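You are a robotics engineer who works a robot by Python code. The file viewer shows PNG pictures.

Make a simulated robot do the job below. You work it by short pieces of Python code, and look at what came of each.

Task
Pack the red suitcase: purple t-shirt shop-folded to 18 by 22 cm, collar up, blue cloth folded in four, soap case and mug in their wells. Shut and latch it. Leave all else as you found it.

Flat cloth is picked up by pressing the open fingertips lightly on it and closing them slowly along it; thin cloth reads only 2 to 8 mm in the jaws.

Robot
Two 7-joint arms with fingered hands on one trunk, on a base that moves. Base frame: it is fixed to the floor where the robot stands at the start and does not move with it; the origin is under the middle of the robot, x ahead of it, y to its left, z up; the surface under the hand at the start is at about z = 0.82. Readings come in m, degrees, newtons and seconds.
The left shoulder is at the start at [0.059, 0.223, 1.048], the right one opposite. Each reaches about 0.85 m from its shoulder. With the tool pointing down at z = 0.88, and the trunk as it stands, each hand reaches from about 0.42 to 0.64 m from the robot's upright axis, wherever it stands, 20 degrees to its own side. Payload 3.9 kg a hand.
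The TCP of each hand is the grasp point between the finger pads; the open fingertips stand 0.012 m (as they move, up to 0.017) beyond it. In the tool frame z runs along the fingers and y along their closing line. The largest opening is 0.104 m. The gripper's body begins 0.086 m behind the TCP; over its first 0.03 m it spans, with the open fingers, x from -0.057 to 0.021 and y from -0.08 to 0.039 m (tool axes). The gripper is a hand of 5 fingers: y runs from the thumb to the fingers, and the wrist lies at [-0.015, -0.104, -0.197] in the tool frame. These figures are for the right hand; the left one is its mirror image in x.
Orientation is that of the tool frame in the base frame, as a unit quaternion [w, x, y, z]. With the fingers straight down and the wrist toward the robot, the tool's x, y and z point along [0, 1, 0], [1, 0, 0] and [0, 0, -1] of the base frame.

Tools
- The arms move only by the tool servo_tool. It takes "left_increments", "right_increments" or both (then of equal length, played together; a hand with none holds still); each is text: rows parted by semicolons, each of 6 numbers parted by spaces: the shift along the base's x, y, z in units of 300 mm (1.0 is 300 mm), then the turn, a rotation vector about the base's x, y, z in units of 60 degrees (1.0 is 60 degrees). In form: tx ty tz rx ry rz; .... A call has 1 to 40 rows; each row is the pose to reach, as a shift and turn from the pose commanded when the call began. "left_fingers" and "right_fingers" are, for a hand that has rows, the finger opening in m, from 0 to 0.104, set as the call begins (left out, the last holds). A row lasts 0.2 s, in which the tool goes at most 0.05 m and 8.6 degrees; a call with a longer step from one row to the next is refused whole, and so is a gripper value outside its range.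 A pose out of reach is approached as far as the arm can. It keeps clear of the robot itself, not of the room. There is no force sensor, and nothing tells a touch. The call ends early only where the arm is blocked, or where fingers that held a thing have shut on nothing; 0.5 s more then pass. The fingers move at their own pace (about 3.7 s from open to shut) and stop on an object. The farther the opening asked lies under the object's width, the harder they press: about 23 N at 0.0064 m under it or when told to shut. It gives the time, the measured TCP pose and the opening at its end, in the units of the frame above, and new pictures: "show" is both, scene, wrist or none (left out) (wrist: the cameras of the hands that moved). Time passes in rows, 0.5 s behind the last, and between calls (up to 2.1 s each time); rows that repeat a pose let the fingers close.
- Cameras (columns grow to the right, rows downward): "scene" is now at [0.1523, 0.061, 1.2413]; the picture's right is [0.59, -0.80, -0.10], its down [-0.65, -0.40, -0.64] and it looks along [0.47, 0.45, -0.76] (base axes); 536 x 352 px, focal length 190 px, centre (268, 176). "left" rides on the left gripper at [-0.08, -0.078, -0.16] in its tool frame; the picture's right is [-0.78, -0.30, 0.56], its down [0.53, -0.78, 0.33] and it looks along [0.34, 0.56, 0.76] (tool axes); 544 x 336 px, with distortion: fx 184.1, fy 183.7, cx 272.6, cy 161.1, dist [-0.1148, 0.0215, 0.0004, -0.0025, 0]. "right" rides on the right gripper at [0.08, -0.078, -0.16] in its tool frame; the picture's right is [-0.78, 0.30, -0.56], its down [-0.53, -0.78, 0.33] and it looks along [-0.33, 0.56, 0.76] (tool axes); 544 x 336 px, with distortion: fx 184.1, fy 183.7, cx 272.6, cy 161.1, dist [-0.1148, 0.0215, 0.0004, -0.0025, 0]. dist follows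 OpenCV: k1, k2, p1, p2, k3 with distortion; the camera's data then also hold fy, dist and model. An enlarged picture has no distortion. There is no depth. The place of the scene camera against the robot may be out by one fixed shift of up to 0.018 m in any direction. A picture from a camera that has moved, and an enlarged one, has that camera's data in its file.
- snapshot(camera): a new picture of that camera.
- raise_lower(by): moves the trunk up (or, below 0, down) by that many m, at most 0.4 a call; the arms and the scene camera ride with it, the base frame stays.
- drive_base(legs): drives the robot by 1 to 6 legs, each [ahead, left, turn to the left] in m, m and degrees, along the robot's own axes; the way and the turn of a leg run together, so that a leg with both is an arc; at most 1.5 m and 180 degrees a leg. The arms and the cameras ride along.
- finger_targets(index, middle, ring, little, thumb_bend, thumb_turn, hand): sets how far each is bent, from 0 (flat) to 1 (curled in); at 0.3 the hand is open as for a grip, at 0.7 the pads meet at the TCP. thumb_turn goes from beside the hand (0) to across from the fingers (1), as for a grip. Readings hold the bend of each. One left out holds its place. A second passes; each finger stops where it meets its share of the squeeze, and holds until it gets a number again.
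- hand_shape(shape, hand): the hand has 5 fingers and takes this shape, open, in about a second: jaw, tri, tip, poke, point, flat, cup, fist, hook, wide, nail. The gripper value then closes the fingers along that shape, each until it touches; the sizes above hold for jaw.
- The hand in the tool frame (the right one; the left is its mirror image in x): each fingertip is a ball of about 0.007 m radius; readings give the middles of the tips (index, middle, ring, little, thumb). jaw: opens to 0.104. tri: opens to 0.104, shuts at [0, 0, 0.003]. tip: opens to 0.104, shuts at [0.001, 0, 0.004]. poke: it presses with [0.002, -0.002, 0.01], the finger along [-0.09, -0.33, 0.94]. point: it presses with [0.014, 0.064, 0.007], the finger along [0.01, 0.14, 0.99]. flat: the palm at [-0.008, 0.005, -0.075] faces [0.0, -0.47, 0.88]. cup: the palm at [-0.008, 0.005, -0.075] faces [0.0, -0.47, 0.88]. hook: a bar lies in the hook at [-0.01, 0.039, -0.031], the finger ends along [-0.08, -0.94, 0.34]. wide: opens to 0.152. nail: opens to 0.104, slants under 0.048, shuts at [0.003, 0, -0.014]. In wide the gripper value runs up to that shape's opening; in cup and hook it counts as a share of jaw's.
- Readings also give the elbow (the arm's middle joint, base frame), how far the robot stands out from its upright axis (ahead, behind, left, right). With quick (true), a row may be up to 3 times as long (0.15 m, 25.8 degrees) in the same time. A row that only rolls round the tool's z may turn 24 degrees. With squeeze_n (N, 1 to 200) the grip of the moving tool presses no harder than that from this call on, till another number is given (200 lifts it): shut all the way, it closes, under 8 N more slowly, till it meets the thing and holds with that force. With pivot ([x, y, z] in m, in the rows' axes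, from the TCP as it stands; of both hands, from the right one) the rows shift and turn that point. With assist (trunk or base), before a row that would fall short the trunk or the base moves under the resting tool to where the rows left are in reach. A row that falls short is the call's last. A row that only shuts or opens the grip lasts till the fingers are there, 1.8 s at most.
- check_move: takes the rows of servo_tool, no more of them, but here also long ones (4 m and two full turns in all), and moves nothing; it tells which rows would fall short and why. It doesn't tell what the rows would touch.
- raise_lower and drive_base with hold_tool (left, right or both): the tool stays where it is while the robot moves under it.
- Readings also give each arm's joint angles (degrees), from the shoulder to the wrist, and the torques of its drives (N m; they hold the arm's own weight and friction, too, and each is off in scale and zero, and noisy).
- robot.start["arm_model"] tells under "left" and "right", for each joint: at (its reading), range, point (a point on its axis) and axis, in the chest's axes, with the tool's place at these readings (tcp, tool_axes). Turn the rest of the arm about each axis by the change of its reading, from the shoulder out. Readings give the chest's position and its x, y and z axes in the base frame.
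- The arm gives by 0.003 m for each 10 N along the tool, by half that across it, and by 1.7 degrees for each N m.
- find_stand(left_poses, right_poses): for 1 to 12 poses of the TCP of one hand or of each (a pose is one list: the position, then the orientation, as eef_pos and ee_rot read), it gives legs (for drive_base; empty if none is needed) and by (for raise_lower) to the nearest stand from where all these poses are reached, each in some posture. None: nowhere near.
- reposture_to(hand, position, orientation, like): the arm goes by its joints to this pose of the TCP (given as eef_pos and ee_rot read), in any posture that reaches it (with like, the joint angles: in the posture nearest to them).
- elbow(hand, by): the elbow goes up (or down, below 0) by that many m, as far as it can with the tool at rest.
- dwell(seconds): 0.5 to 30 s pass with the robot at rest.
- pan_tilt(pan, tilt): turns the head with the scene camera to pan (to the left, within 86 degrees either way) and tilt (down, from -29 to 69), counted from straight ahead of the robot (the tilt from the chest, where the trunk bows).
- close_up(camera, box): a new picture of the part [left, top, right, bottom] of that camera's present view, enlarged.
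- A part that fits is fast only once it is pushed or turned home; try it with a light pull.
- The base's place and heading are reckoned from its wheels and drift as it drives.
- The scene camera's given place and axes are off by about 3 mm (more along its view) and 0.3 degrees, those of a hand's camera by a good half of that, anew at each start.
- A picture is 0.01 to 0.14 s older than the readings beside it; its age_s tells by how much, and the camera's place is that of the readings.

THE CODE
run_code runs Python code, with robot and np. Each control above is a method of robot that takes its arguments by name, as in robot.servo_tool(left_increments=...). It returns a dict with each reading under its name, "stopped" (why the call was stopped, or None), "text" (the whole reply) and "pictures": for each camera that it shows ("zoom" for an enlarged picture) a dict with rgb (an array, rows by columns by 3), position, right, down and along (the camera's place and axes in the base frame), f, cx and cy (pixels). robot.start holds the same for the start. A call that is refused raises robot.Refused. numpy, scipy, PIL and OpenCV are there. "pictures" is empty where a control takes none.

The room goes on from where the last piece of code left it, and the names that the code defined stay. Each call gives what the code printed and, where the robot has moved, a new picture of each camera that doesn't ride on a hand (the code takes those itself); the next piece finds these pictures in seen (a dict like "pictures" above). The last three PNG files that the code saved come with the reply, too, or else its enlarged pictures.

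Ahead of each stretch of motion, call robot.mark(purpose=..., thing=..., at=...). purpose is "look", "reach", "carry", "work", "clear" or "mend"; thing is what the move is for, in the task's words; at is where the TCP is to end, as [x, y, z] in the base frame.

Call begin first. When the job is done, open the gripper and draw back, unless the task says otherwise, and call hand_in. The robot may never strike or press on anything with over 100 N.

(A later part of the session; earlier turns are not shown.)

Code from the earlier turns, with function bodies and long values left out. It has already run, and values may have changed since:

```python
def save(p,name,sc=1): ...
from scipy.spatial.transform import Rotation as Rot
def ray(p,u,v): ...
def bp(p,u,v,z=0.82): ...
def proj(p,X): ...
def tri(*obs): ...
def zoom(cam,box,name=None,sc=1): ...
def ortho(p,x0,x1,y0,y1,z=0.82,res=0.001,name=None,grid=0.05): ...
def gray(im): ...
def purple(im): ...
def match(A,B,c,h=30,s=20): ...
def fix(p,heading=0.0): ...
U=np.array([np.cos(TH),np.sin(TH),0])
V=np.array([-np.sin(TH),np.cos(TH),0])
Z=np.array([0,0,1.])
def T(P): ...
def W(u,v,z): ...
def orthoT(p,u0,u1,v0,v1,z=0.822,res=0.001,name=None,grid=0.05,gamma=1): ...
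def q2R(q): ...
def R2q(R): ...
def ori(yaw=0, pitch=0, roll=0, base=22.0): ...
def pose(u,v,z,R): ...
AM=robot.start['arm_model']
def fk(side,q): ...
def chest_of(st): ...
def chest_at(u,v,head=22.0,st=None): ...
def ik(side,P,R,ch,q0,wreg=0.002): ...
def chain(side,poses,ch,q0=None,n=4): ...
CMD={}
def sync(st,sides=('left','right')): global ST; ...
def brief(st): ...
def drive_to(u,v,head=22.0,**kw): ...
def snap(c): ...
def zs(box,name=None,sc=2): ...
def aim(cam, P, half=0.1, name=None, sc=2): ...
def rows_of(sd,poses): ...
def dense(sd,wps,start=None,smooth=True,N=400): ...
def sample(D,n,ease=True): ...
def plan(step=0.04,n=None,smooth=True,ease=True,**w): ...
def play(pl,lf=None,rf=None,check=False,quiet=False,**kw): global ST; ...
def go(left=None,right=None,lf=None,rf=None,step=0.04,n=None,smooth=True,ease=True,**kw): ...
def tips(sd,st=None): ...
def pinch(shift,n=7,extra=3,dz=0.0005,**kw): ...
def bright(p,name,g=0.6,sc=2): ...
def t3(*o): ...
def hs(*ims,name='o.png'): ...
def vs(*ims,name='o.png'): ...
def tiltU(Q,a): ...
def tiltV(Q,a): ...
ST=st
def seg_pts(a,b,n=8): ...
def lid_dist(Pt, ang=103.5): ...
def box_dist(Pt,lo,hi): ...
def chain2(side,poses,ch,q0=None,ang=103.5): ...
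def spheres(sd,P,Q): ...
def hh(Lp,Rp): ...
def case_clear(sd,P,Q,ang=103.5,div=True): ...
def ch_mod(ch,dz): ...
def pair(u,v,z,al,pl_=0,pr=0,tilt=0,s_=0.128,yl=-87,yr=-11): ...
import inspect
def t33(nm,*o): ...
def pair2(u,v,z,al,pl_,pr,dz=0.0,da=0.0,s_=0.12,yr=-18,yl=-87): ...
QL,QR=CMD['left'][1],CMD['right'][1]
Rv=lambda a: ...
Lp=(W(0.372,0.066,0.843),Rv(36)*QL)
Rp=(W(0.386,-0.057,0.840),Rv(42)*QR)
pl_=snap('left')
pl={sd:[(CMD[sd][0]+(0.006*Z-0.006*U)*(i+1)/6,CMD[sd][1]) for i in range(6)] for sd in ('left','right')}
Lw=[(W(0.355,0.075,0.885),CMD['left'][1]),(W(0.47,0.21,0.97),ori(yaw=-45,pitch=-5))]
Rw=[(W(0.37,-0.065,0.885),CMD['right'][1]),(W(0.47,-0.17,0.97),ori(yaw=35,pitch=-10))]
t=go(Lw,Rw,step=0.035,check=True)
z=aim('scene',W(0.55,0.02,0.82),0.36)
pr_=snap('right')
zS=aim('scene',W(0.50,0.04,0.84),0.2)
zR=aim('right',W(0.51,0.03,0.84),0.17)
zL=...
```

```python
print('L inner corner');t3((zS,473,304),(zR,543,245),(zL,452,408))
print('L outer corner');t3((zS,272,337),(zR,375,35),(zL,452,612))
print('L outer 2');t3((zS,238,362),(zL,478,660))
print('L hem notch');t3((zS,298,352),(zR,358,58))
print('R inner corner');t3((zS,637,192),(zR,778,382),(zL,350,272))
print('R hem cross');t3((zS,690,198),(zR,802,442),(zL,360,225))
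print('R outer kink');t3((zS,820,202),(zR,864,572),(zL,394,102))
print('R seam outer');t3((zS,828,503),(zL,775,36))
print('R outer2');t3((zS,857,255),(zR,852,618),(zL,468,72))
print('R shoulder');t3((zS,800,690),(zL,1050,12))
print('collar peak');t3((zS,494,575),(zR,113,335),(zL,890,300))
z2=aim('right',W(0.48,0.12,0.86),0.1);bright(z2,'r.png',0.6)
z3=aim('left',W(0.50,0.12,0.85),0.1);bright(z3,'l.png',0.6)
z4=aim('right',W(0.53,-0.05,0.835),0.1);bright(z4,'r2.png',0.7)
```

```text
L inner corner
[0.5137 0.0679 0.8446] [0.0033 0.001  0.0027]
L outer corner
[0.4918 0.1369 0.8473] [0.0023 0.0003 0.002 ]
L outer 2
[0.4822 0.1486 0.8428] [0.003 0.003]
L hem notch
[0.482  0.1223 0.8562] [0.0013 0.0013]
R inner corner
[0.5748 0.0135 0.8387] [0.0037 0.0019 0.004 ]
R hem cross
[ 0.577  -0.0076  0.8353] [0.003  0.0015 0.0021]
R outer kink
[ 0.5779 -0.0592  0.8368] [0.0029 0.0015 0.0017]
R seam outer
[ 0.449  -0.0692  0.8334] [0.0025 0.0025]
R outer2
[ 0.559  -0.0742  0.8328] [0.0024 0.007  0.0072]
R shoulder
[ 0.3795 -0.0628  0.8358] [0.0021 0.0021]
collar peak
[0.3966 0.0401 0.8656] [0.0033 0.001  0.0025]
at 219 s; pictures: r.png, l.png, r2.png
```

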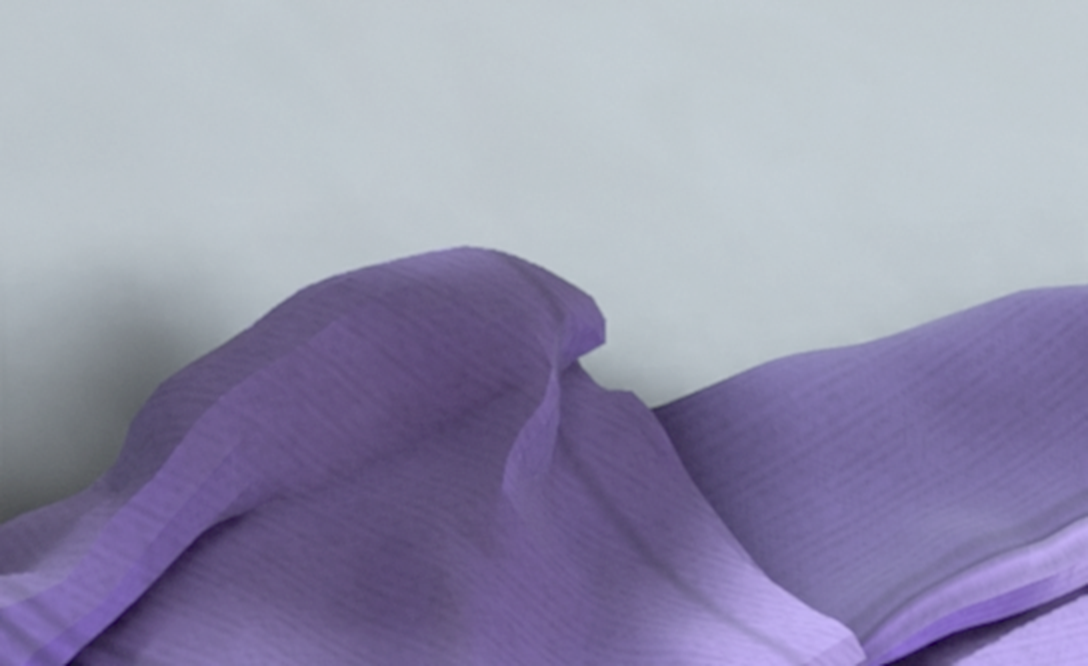

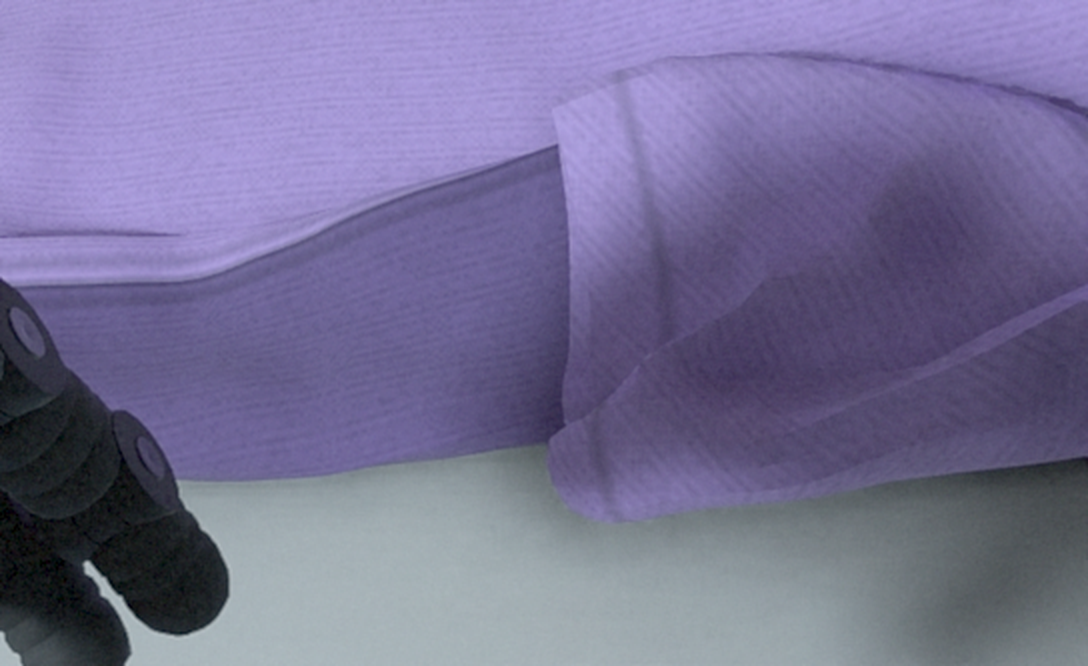

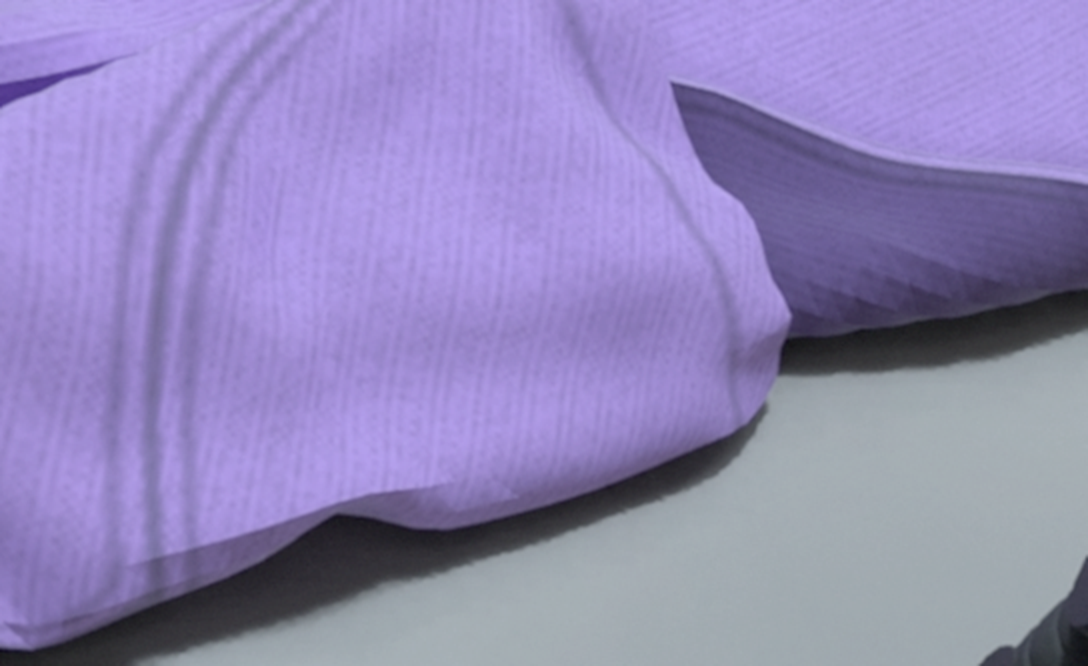

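```python
for x,y in [(470,247),(330,280),(590,295)]:
    o,d=ray(z2,x/2,y/2);o=T(o);d=T(d)
    print([ (o+d*(v-o[1])/d[1]).round(3) for v in (0.12,0.13,0.14)])
ch=chest_of(ST)
QL=ori(yaw=-69,pitch=0);QR=ori(yaw=75,pitch=8)
PL=W(0.465,0.130,0.850);PR=W(0.542,-0.070,0.840)
chain2('left',[(PL+0.06*Z,QL),(PL,QL)],ch)
qn=chain2('right',[(PR+0.10*Z-0.04*V,QR)],ch,q0=[45,50,-50,100,70,-60,20])
chain2('right',[(PR,QR),(W(0.5,-0.22,0.95),QR),(W(0.8,-0.22,1.28),ori(yaw=30,pitch=10)),(W(0.48,-0.22,0.85),QR),(W(0.48,0.12,0.85),ori(yaw=75,pitch=-10))],ch,q0=qn)
print(hh((PL,QL),(PR,QR)))
print([ (j['range']) for j in robot.start['arm_model']['right']['joints']] if 'joints' in robot.start['arm_model']['right'] else robot.start['arm_model']['right'].keys())
```

```text
[array([0.465, 0.12 , 0.88 ]), array([0.468, 0.13 , 0.87 ]), array([0.472, 0.14 , 0.859])]
[array([0.445, 0.12 , 0.873]), array([0.447, 0.13 , 0.862]), array([0.449, 0.14 , 0.851])]
[array([0.483, 0.12 , 0.872]), array([0.487, 0.13 , 0.861]), array([0.491, 0.14 , 0.851])]
left [0.465 0.13  0.91 ] q [ 34.  49. -42. 103.  78. -66. -35.] err 0.000 0.0 elbow [0.19 0.4  1.08] lid 0.54 case 0.32 table 0.28
left [0.465 0.13  0.85 ] q [ 30.  46. -44.  97.  76. -60. -41.] err 0.000 0.0 elbow [0.18 0.39 1.06] lid 0.55 case 0.32 table 0.23
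right [ 0.542 -0.11   0.94 ] q [ 51.  29. -54.  85.  81. -62. -38.] err 0.000 0.0 elbow [ 0.29 -0.43  1.08] lid 1.13 case 0.85 table 0.27
right [ 0.542 -0.07   0.84 ] q [ 46.  21. -58.  72.  78. -53. -47.] err 0.000 0.0 elbow [ 0.28 -0.38  1.05] lid 1.08 case 0.79 table 0.20
right [ 0.5  -0.22  0.95] q [ 45.  47. -48.  95.  92. -63. -45.] err 0.000 0.0 elbow [ 0.22 -0.51  1.1 ] lid 1.24 case 0.96 table 0.29
right [ 0.8  -0.22  1.28] q [105.   4. -56.   7.  79. -62. -29.] err 0.017 5.2 elbow [ 0.37 -0.29  1.35] lid 1.23 case 0.97 table 0.51
right [ 0.48 -0.22  0.85] q [  61.   11.  -42.    4.   96.  -90. -102.] err 0.071 22.6 elbow [ 0.34 -0.33  1.11] lid 1.22 case 0.93 table 0.15
right [0.48 0.12 0.85] q [ 48. -13. -57.  57.  43. -69. -22.] err 0.000 0.0 elbow [ 0.29 -0.19  1.05] lid 0.83 case 0.55 table 0.24
(np.float64(0.13), np.int64(2), np.int64(2))
dict_keys(['at', 'range', 'point', 'axis', 'slides', 'tcp', 'tool_axes'])
at 219 s; pictures: none, as the robot has not moved
```

```python
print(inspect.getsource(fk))
q0=np.array(ST['right_joint angles'])
for s in np.linspace(0,1,11):
    out=fk('right',q0+(qn-q0)*s,ch);P=out[0];Rm=out[1]
    Q=Rm if isinstance(Rm,Rot) else Rot.from_matrix(Rm)
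    c,r=spheres('right',P,Q);print(round(s,1),T(P).round(3),'low %.3f'%(T(c)[:,2]-r).min(),hh(CMD['left'],(P,Q))[0])
```

```text
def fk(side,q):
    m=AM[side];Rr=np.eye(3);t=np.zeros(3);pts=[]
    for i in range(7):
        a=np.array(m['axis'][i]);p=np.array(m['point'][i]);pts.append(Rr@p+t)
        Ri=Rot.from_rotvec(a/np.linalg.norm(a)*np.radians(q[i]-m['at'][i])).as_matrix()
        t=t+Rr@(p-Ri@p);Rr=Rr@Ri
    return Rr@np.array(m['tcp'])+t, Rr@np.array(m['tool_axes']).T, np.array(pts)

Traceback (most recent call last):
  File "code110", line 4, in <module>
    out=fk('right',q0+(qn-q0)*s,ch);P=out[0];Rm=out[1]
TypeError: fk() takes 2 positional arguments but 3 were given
at 219 s; pictures: none, as the robot has not moved
```

```python
def fkw(sd,q,ch):
    p,Rm,pts=fk(sd,q);c,A=ch
    return A@p+c,Rot.from_matrix(A@Rm),(A@pts.T).T+c
for s in np.linspace(0,1,11):
    P,Q,_=fkw('right',q0+(qn-q0)*s,ch)
    c,r=spheres('right',P,Q);print(round(s,1),T(P).round(3),'low %.3f'%(T(c)[:,2]-r).min(),hh(CMD['left'],(P,Q))[0])
print(np.array(AM['right']['range']))
```

```text
0.0 [ 0.469 -0.171  0.971] low 0.960 0.281
0.1 [ 0.44  -0.081  0.999] low 0.972 0.239
0.2 [ 0.442 -0.009  1.059] low 1.018 0.168
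0.3 [0.478 0.03  1.13 ] low 1.065 0.139
0.4 [0.54  0.028 1.184] low 1.094 0.153
0.5 [ 0.612 -0.006  1.199] low 1.113 0.19
0.6 [ 0.668 -0.056  1.169] low 1.092 0.221
0.7 [ 0.69  -0.102  1.102] low 1.045 0.244
0.8 [ 0.671 -0.127  1.024] low 1.010 0.259
0.9 [ 0.615 -0.127  0.963] low 0.951 0.254
1.0 [ 0.542 -0.11   0.94 ] low 0.929 0.247
[[ -66.  170.]
 [ -23.  147.]
 [-147.  147.]
 [   2.  144.]
 [-164.  164.]
 [-115.  115.]
 [-172.  172.]]
at 219 s; pictures: none, as the robot has not moved
```

```python
def R2q(Q): x,y,z,w=Q.as_quat();return [float(w),float(x),float(y),float(z)]
robot.mark(purpose='reach',thing='purple t-shirt sleeves',at=list(map(float,PR)))
st=robot.reposture_to(hand='right',position=list(map(float,PR+0.085*Z-0.02*V)),orientation=R2q(QR),like=list(map(float,qn)));sync(st,('right',));brief(st)
st=go([(PL+0.045*Z+0.003*V,QL)],[(PR+0.035*Z,QR)],lf=0.042,rf=0.04,step=0.03)
zL=aim('left',PL,0.1);zR=aim('right',PR,0.1)
def mark_pts(p,pts,name,g=0.7):
    from PIL import Image,ImageDraw
    im=Image.fromarray((np.clip(np.asarray(p['rgb'])/255.,0,1)**g*255).astype('uint8'));im=im.resize((im.width*2,im.height*2),Image.BICUBIC);d=ImageDraw.Draw(im)
    for P in pts:
        x,y=proj(p,np.array(P))[0]*2;d.ellipse([x-4,y-4,x+4,y+4],outline=(255,0,0),width=2)
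    im.save(name)
def tips_at(sd,P,Q,dz=0): return [P+Q.apply(t)+dz*Z for t in np.array(ST[sd+'_fingertips'])[[0,1,2,4]]]
mark_pts(zL,tips_at('left',PL,QL),'l.png',0.6);mark_pts(zR,tips_at('right',PR,QR),'r.png')
zS=aim('scene',W(0.50,0.04,0.84),0.24);mark_pts(zS,tips_at('left',PL,QL)+tips_at('right',PR,QR),'s.png')
```

```text
t 223.5 stopped None base [0.0585, -0.0393, 21.9] T [ 0.0395 -0.0584] chest [ 0.0132 -0.0551  1.2578]
  left [0.4701 0.2104 0.9701] err [0.0586 0.4361 0.1   ] ang 0.2 w 0.0349 elbow [0.17 0.44 1.13] q [35.9, 59.8, -36.4, 110.7, 72.9, -69.7, -8.7]
  right [ 0.5425 -0.09    0.9247] err [0. 0. 0.] ang 0.0 w 0.0365 elbow [ 0.29 -0.41  1.07] q [50.1, 26.6, -54.2, 83.3, 78.9, -60.8, -37.4]
t 225.0 stopped None base [0.0585, -0.0393, 21.9] T [ 0.0395 -0.0584] chest [ 0.0136 -0.0553  1.2578]
  left [0.4652 0.1325 0.8945] err [ 0.2017 -0.521  -0.5   ] ang 0.3 w 0.0413 elbow [0.19 0.4  1.08] q [33.2, 48.6, -42.8, 102.2, 77.5, -64.0, -36.1]
  right [ 0.5417 -0.0701  0.875 ] err [-0.3251 -0.1209  0.    ] ang 0.5 w 0.0403 elbow [ 0.28 -0.39  1.06] q [47.0, 22.6, -55.9, 77.5, 76.8, -56.3, -42.1]
at 225 s; pictures: scene, l.png, r.png, s.png
```

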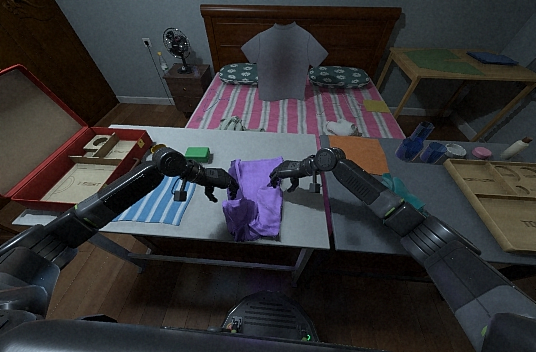

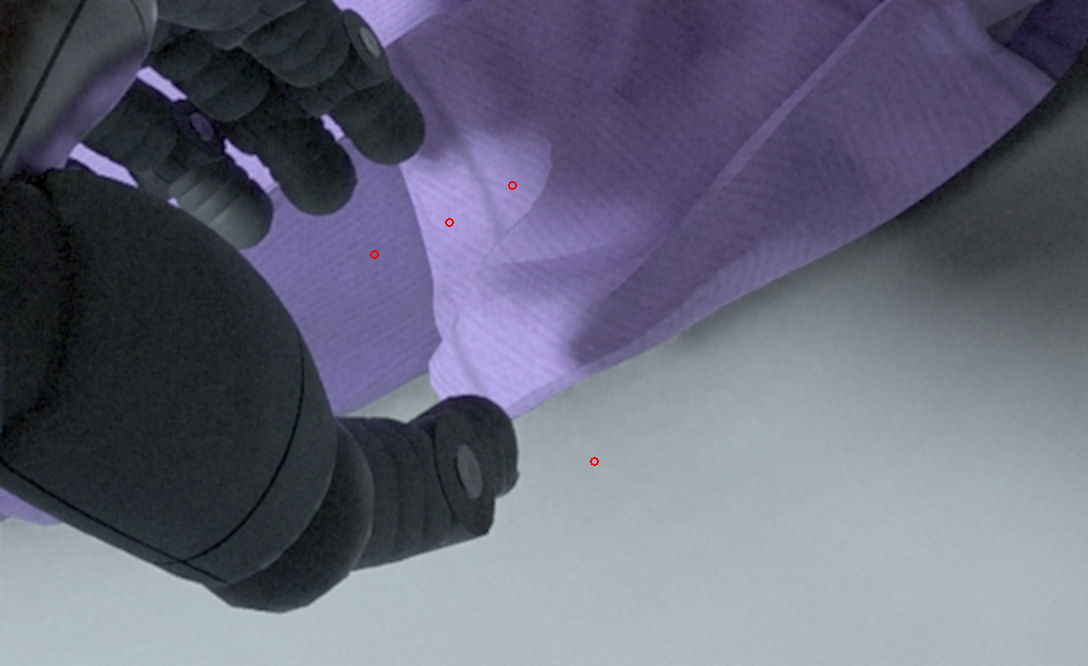

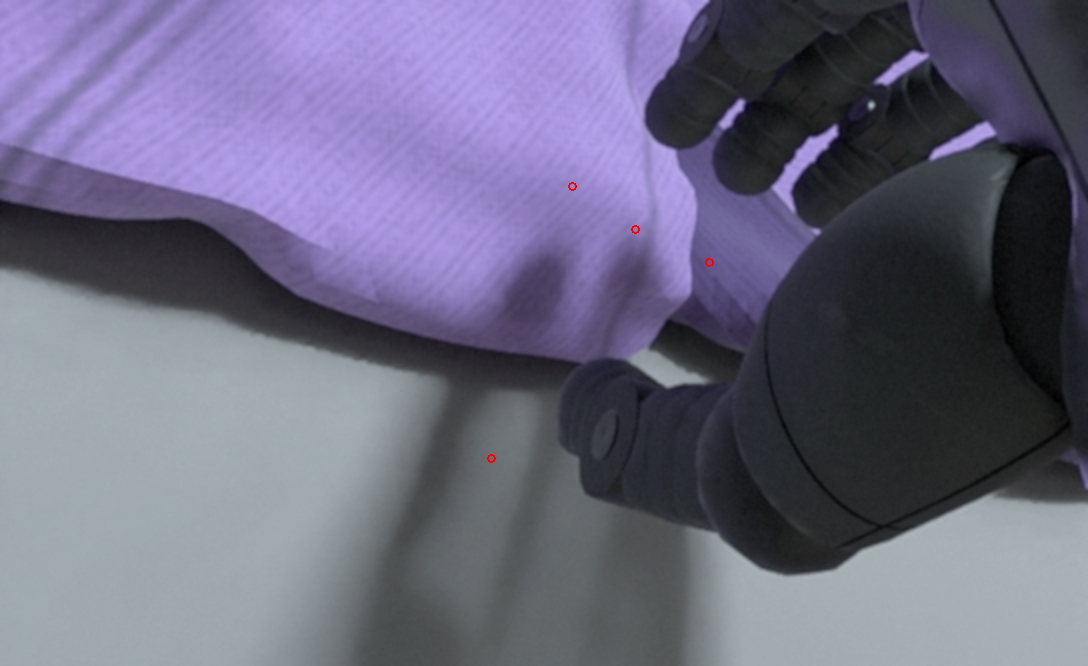

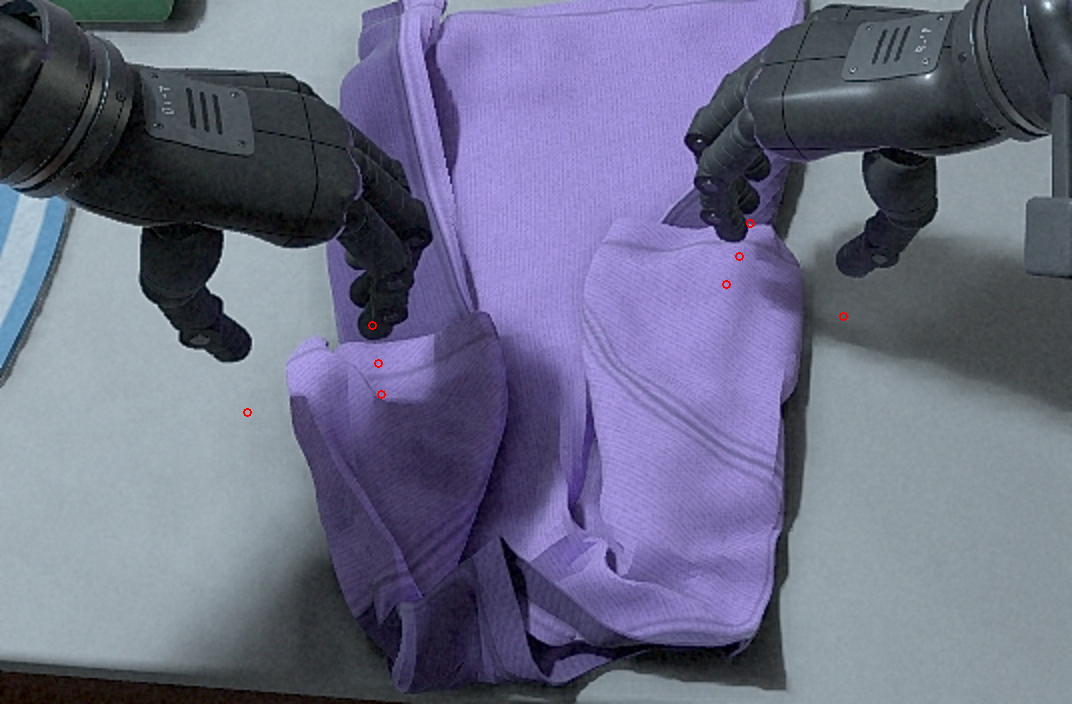

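```python
PL=W(0.463,0.127,0.847);PR=W(0.540,-0.066,0.8375)
st=go([(PL,QL)],[(PR,QR)],step=0.015,quiet=True)
st=pinch({'left':0*V,'right':-0.002*V},n=7,extra=4)
robot.mark(purpose='mend',thing='purple t-shirt',at=list(map(float,W(0.54,-0.09,0.90))))
st=go([(W(0.47,0.15,0.905),QL)],[(W(0.535,-0.09,0.895),QR)],step=0.02)
zL=aim('left',CMD['left'][0]-0.03*Z,0.14);zR=aim('right',CMD['right'][0]-0.03*Z,0.14);bright(zL,'l.png',0.7);bright(zR,'r.png',0.7)
zS=aim('scene',W(0.52,0.04,0.84),0.28);bright(zS,'s.png',0.7)
```

```text
t 230.9 stopped None base [0.0585, -0.0393, 21.9] T [ 0.0395 -0.0584] chest [ 0.0133 -0.0552  1.2578]
  left [0.4627 0.1267 0.8475] err [-0.251  -0.3248  0.    ] ang 0.3 w 0.0 elbow [0.18 0.39 1.06] q [29.8, 46.0, -44.5, 97.7, 75.2, -59.5, -39.8]
  right [ 0.54   -0.0684  0.8382] err [ 0.0097 -0.3696  0.2   ] ang 0.5 w 0.0 elbow [ 0.28 -0.38  1.04] q [44.4, 20.8, -56.2, 72.8, 77.0, -53.4, -46.8]
t 232.2 stopped None base [0.0585, -0.0393, 21.9] T [ 0.0395 -0.0584] chest [ 0.0133 -0.0553  1.2578]
  left [0.4704 0.1496 0.9049] err [ 0.3862 -0.4178 -0.1   ] ang 0.2 w 0.0 elbow [0.19 0.41 1.08] q [33.8, 50.2, -41.2, 101.2, 80.3, -65.3, -38.3]
  right [ 0.5354 -0.0901  0.8957] err [ 0.4219 -0.1359  0.7   ] ang 0.6 w 0.0 elbow [ 0.28 -0.41  1.06] q [46.8, 26.3, -54.1, 82.5, 77.6, -58.7, -40.4]
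at 233 s; pictures: scene, l.png, r.png, s.png
```

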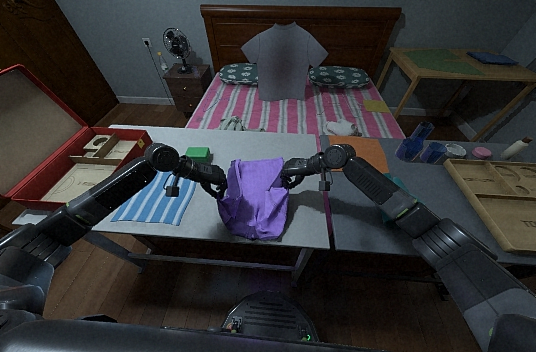

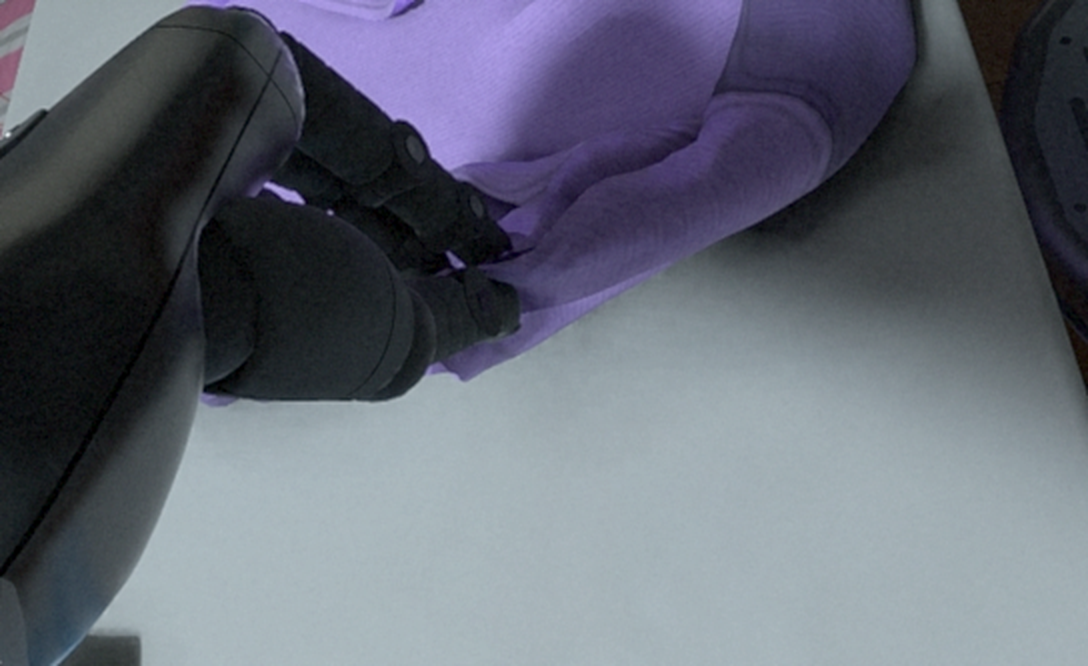

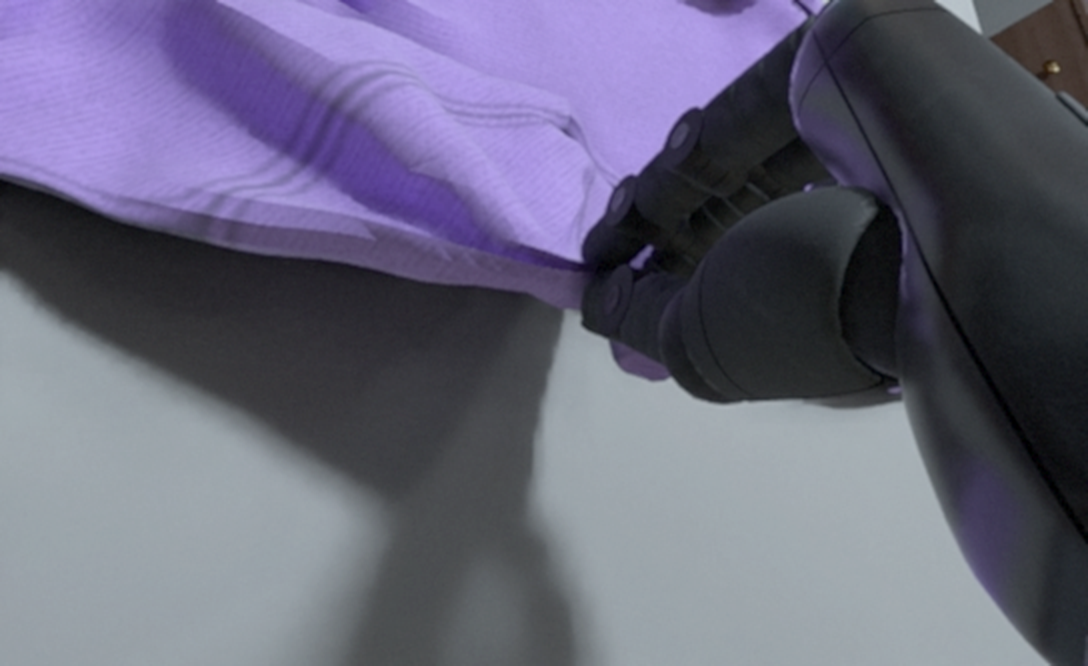

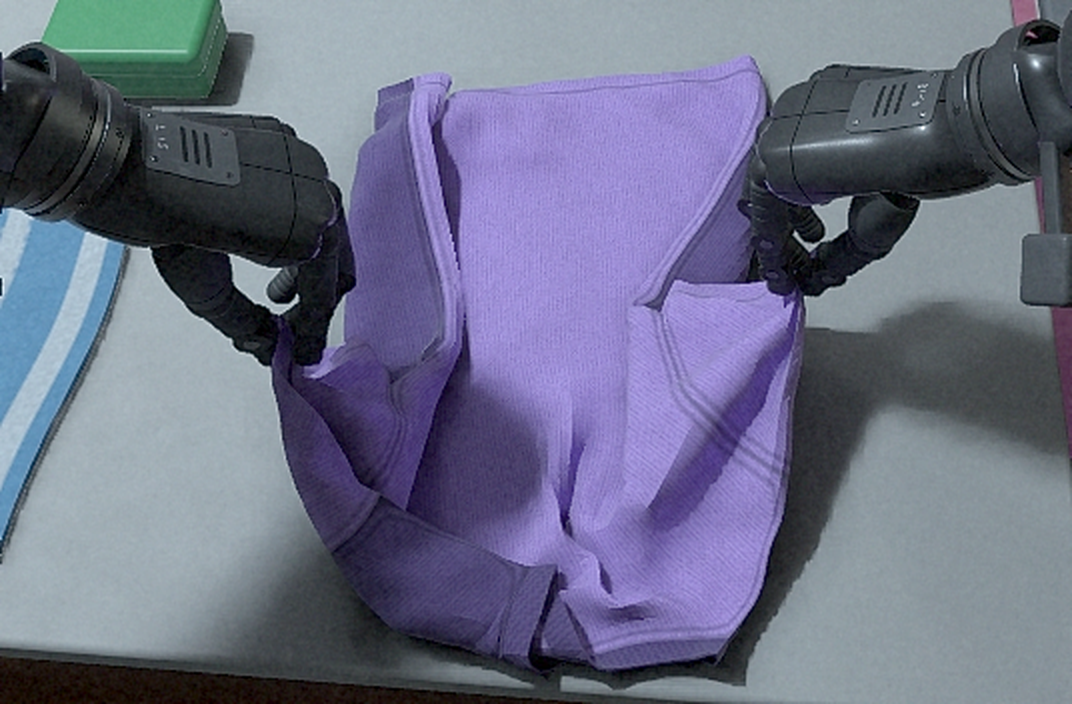

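```python
robot.mark(purpose='mend',thing='purple t-shirt',at=list(map(float,W(0.55,-0.2,1.06))))
QL2=ori(yaw=-62,pitch=18);QR2=ori(yaw=62,pitch=18)
Lw=[(W(0.55,0.25,1.06),QL2)];Rw=[(W(0.55,-0.19,1.06),QR2)]
t=go(Lw,Rw,step=0.025,check=True)
if 'every row' in t: st=go(Lw,Rw,step=0.025)
zS=aim('scene',W(0.55,0.03,0.95),0.36);bright(zS,'s.png',0.6)
bright(snap('left'),'l.png',0.7);bright(snap('right'),'r.png',0.7)
```

```text
every row is in reach
t 234.9 stopped None base [0.0585, -0.0393, 21.9] T [ 0.0395 -0.0584] chest [ 0.0133 -0.0554  1.2587]
  left [0.55   0.2497 1.0601] err [ 0.0072 -0.2505  0.1   ] ang 0.1 w 0.0 elbow [0.2  0.43 1.13] q [43.1, 55.0, -25.0, 84.3, 103.9, -73.1, -51.3]
  right [ 0.5498 -0.1899  1.0606] err [-0.1982  0.1138  0.6   ] ang 0.3 w 0.0 elbow [ 0.25 -0.5   1.11] q [50.4, 43.8, -40.2, 98.7, 86.8, -61.3, -26.5]
at 236 s; pictures: scene, s.png, l.png, r.png
```

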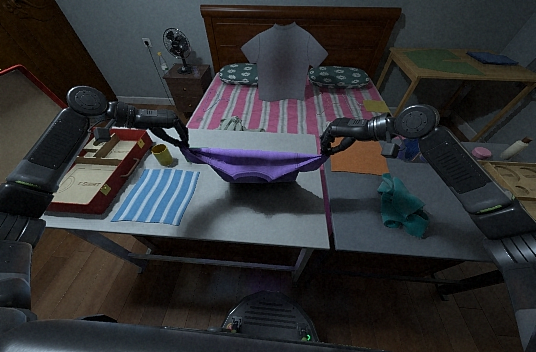

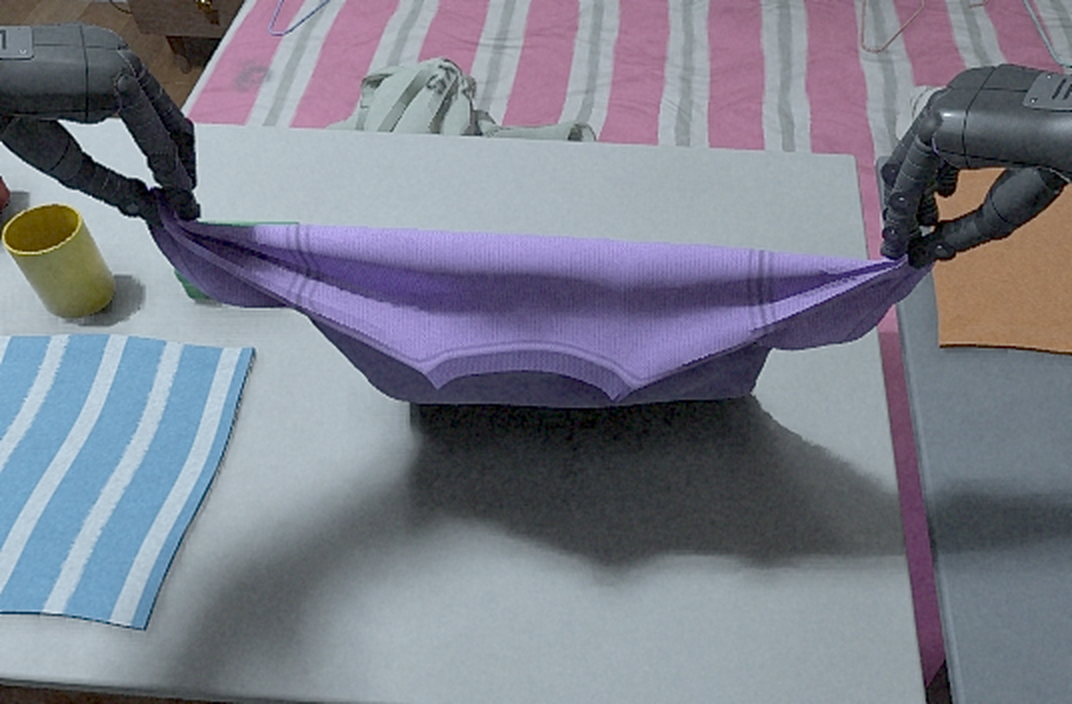

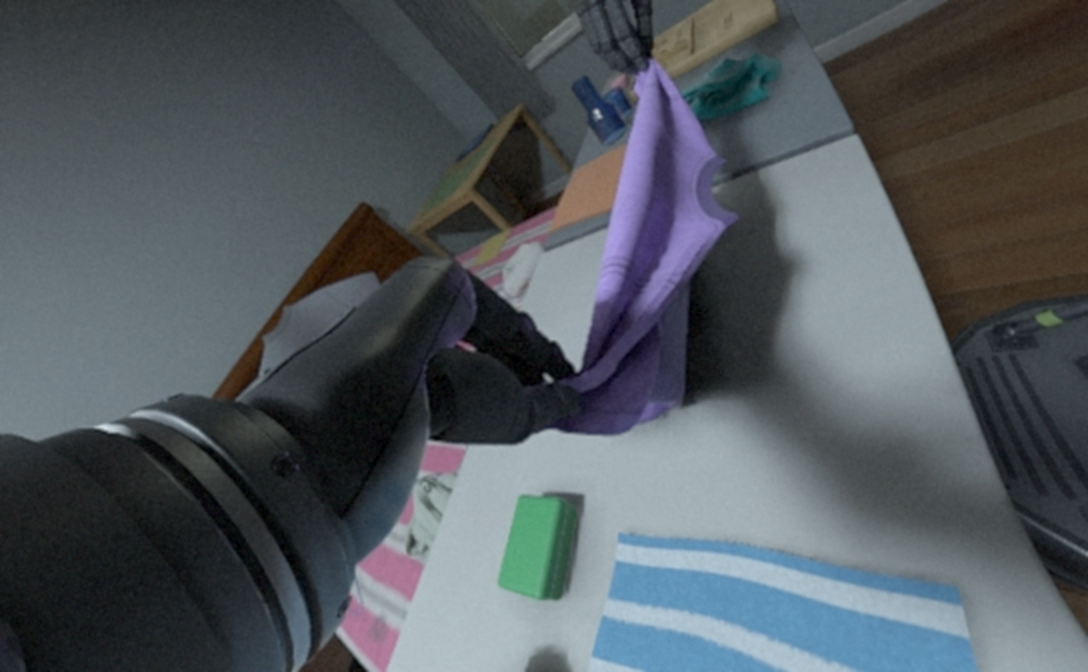

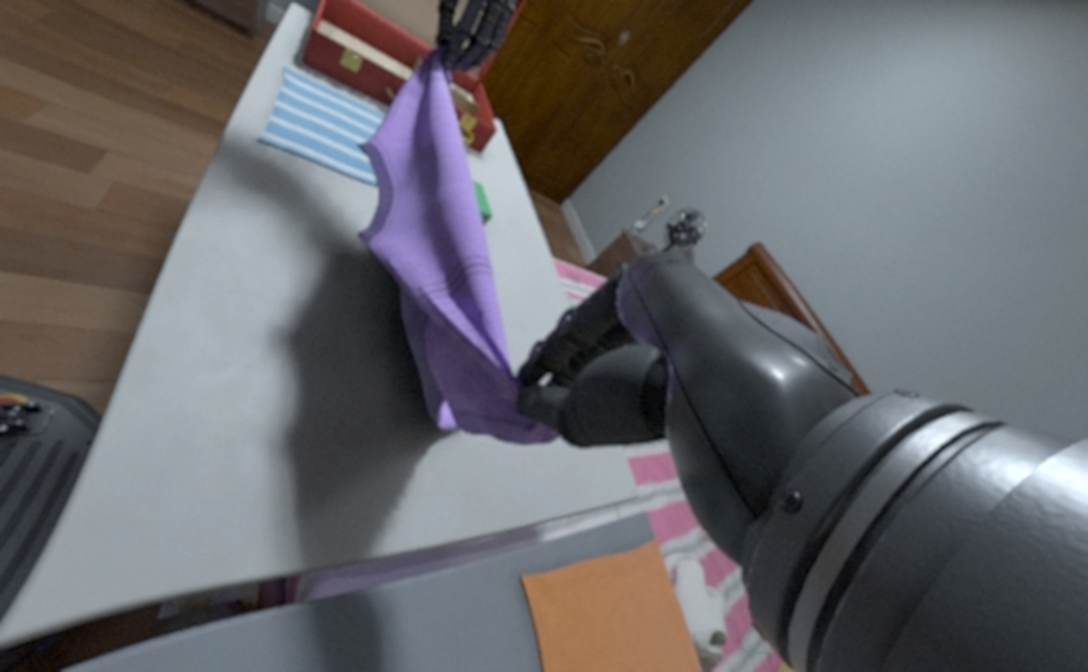

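```python
robot.mark(purpose='mend',thing='purple t-shirt',at=list(map(float,W(0.49,-0.19,0.85))))
st=drive_to(0.095,0.03,21.9,hold_tool='both');brief(st)
def two(u,z,hs_,yaw,pitch,vc=0.03): return (W(u,vc+hs_,z),ori(yaw=-yaw,pitch=pitch)),(W(u,vc-hs_,z),ori(yaw=yaw,pitch=pitch))
ch=chest_of(ST)
C=[two(0.68,1.19,0.214,50,24),two(0.83,1.205,0.212,40,28),two(0.79,1.15,0.212,42,27),two(0.63,1.0,0.212,55,22),two(0.53,0.905,0.212,62,18),two(0.485,0.848,0.212,66,18)]
chain2('left',[c[0] for c in C],ch);chain2('right',[c[1] for c in C],ch)
t=go([c[0] for c in C],[c[1] for c in C],step=0.03,check=True)
```

```text
t 239.2 stopped None base [0.0766, 0.0607, 21.9] T [0.0938 0.0276] chest [0.0676 0.0304 1.259 ]
  left [0.5496 0.2483 1.0598] err [0. 0. 0.] ang 0.0 w 0.0 elbow [0.23 0.53 1.12] q [36.4, 57.9, -27.2, 106.8, 97.4, -62.1, -33.9]
  right [ 0.5491 -0.1923  1.0604] err [0. 0. 0.] ang 0.0 w 0.0 elbow [ 0.23 -0.47  1.14] q [38.3, 60.2, -30.4, 106.3, 100.1, -60.1, -35.7]
left [0.68  0.244 1.19 ] q [ 64.  43. -32.  84.  89. -68. -25.] err 0.000 0.0 elbow [0.33 0.47 1.17] lid 0.46 case 0.30 table 0.35
left [0.83  0.242 1.205] q [ 82.  23. -36.  38.  83. -60. -42.] err 0.000 0.0 elbow [0.41 0.37 1.23] lid 0.56 case 0.39 table 0.41
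left [0.79  0.242 1.15 ] q [ 69.  31. -36.  57.  84. -58. -36.] err 0.000 0.0 elbow [0.38 0.41 1.17] lid 0.51 case 0.32 table 0.35
left [0.63  0.242 1.   ] q [ 39.  48. -33.  90.  93. -53. -42.] err 0.000 0.0 elbow [0.26 0.49 1.09] lid 0.44 case 0.25 table 0.28
left [0.53  0.242 0.905] q [ 20.  55. -33. 100.  97. -47. -52.] err 0.000 0.0 elbow [0.19 0.51 1.08] lid 0.44 case 0.22 table 0.24
left [0.485 0.242 0.848] q [ 11.  54. -32.  99. 101. -44. -65.] err 0.000 0.0 elbow [0.16 0.51 1.07] lid 0.45 case 0.20 table 0.18
right [ 0.68  -0.184  1.19 ] q [ 66.  44. -36.  84.  90. -66. -24.] err 0.000 0.0 elbow [ 0.33 -0.42  1.17] lid 1.16 case 0.90 table 0.35
right [ 0.83  -0.182  1.205] q [ 82.  23. -39.  39.  85. -59. -41.] err 0.000 0.0 elbow [ 0.41 -0.31  1.23] lid 1.16 case 0.90 table 0.41
right [ 0.79  -0.182  1.15 ] q [ 71.  31. -39.  58.  85. -57. -35.] err 0.000 0.0 elbow [ 0.38 -0.35  1.18] lid 1.16 case 0.90 table 0.36
right [ 0.63  -0.182  1.   ] q [ 41.  49. -37.  90.  95. -51. -41.] err 0.000 0.0 elbow [ 0.26 -0.43  1.1 ] lid 1.16 case 0.90 table 0.29
right [ 0.53  -0.182  0.905] q [ 23.  56. -37. 100.  98. -44. -52.] err 0.000 0.0 elbow [ 0.2  -0.46  1.09] lid 1.16 case 0.90 table 0.24
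right [ 0.485 -0.182  0.848] q [ 14.  56. -37.  99. 102. -42. -65.] err 0.000 0.0 elbow [ 0.17 -0.46  1.07] lid 1.16 case 0.90 table 0.18
every row is in reach
at 239 s; pictures: scene
```

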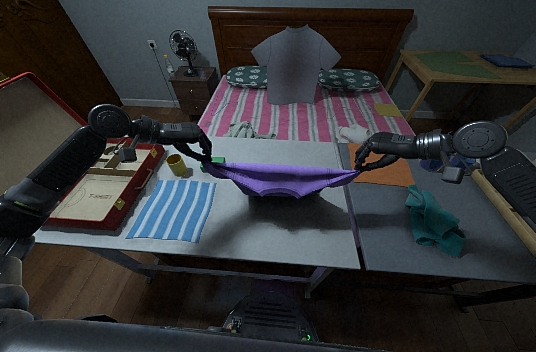

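```python
st=go([c[0] for c in C[:2]],[c[1] for c in C[:2]],step=0.025)
zS=aim('scene',W(0.80,0.03,1.02),0.38);bright(zS,'s.png',0.6)
bright(snap('left'),'l.png',0.7);bright(snap('right'),'r.png',0.7)
```

```text
t 243.4 stopped None base [0.0766, 0.0607, 21.9] T [0.0938 0.0276] chest [0.071  0.031  1.2591]
  left [0.8308 0.2431 1.2041] err [ 0.8499  1.0566 -0.9   ] ang 0.1 w 0.0 elbow [0.41 0.37 1.22] q [80.3, 23.3, -33.7, 41.5, 80.2, -60.4, -39.7]
  right [ 0.8304 -0.18    1.2044] err [ 0.442   2.0044 -0.6   ] ang 0.2 w 0.0 elbow [ 0.41 -0.31  1.23] q [80.9, 23.6, -35.8, 41.3, 82.1, -59.7, -39.4]
at 245 s; pictures: scene, s.png, l.png, r.png
```

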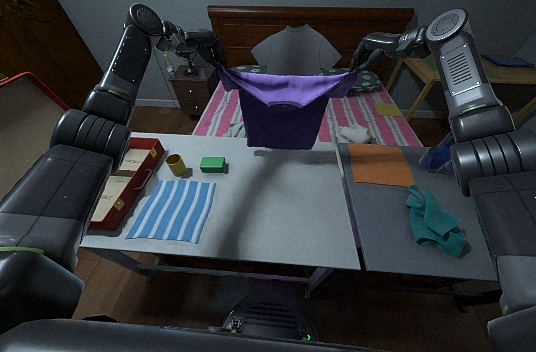

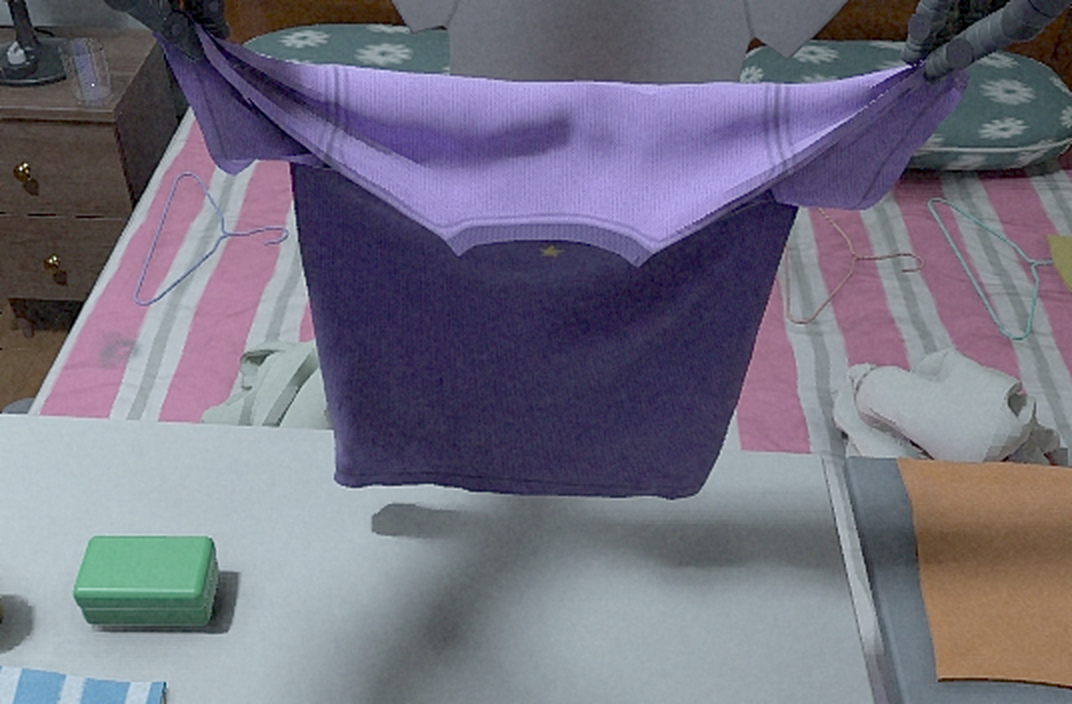

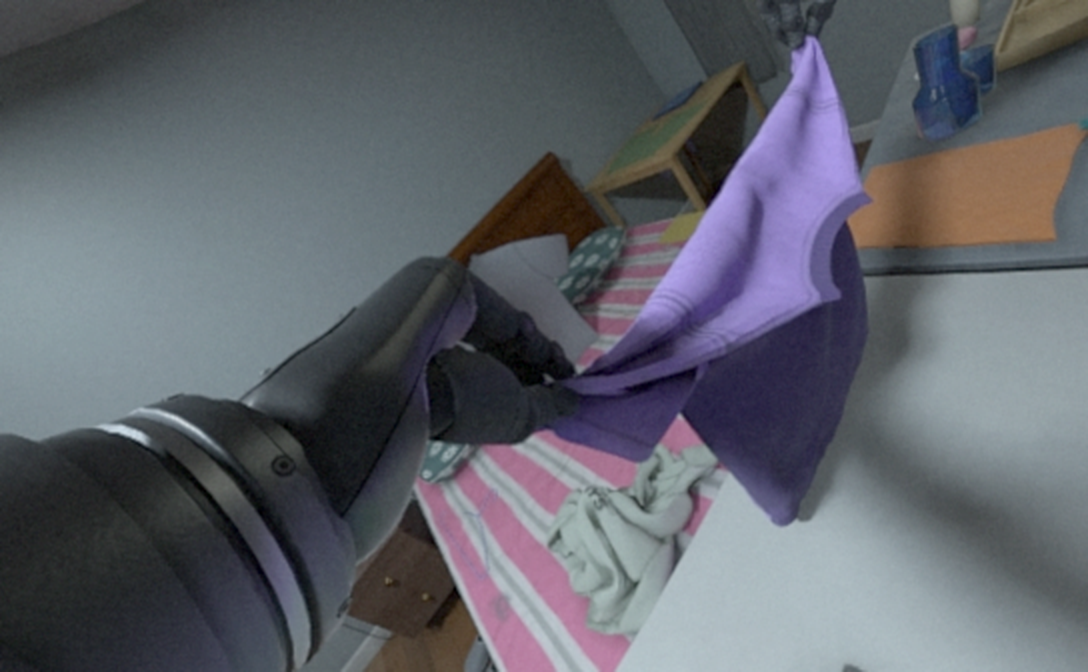

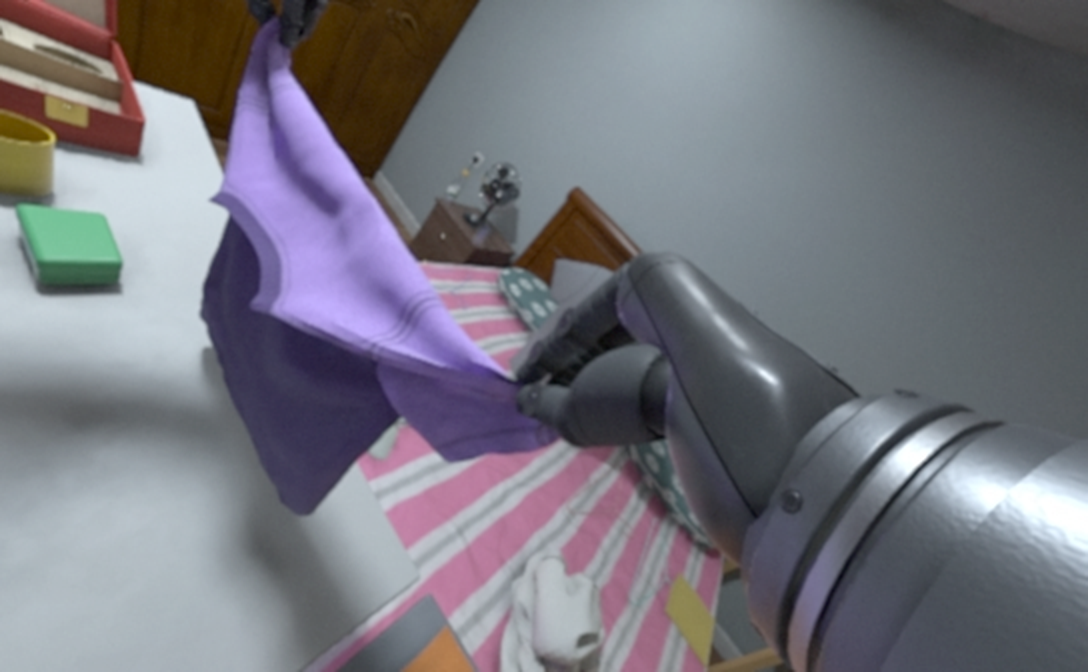

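```python
pL=snap('left');pR=snap('right')
print('collarL');t3((zS,459,256),(pL,838,297),(pR,212,200))
print('collarR');t3((zS,638,266),(pL,872,200),(pR,252,305))
print('hemL');t3((zS,338,485),(pL,788,524),(pR,205,322))
print('hemR');t3((zS,695,495),(pR,305,514))
print('armpitL');t3((zS,292,162),(pL,684,412))
print('armpitR');t3((zS,797,207),(pR,398,415))
```

```text
collarL
[0.7677 0.0815 1.1077] [0.0014 0.0011 0.0018]
collarR
[ 0.7694 -0.0256  1.1052] [0.0018 0.001  0.0015]
hemL
[0.8314 0.1806 0.8575] [0.005  0.0052 0.0059]
hemR
[ 0.8453 -0.1069  0.8591] [0.0014 0.0014]
armpitL
[0.8208 0.194  1.1283] [0.0069 0.0069]
armpitR
[ 0.825  -0.1281  1.1134] [0.0039 0.0039]
at 245 s; pictures: none, as the robot has not moved
```

```python
C=[two(0.815,1.172,0.214,41,28),two(0.765,1.135,0.215,44,26),two(0.62,1.025,0.217,56,21),two(0.50,0.94,0.218,66,18)]
t=go([c[0] for c in C],[c[1] for c in C],step=0.022,check=True)
if 'every row' in t: st=go([c[0] for c in C],[c[1] for c in C],step=0.022)
zS=aim('scene',W(0.6,0.03,0.86),0.38);bright(zS,'s.png',0.6)
pL=snap('left');pR=snap('right');bright(pL,'l.png',0.7);bright(pR,'r.png',0.7)
```

```text
every row is in reach
t 250.4 stopped None base [0.0766, 0.0607, 21.9] T [0.0938 0.0276] chest [0.0673 0.0309 1.2589]
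  left [0.5001 0.2489 0.9391] err [ 0.0519  0.9013 -0.9   ] ang 0.1 w 0.0 elbow [0.17 0.53 1.09] q [15.8, 58.4, -25.5, 107.3, 98.9, -51.7, -51.6]
  right [ 0.4989 -0.1862  0.9402] err [-1.1406  1.7629  0.2   ] ang 0.1 w 0.0 elbow [ 0.17 -0.47  1.1 ] q [17.9, 60.4, -29.2, 107.5, 100.9, -49.5, -51.9]
at 251 s; pictures: scene, s.png, l.png, r.png
```

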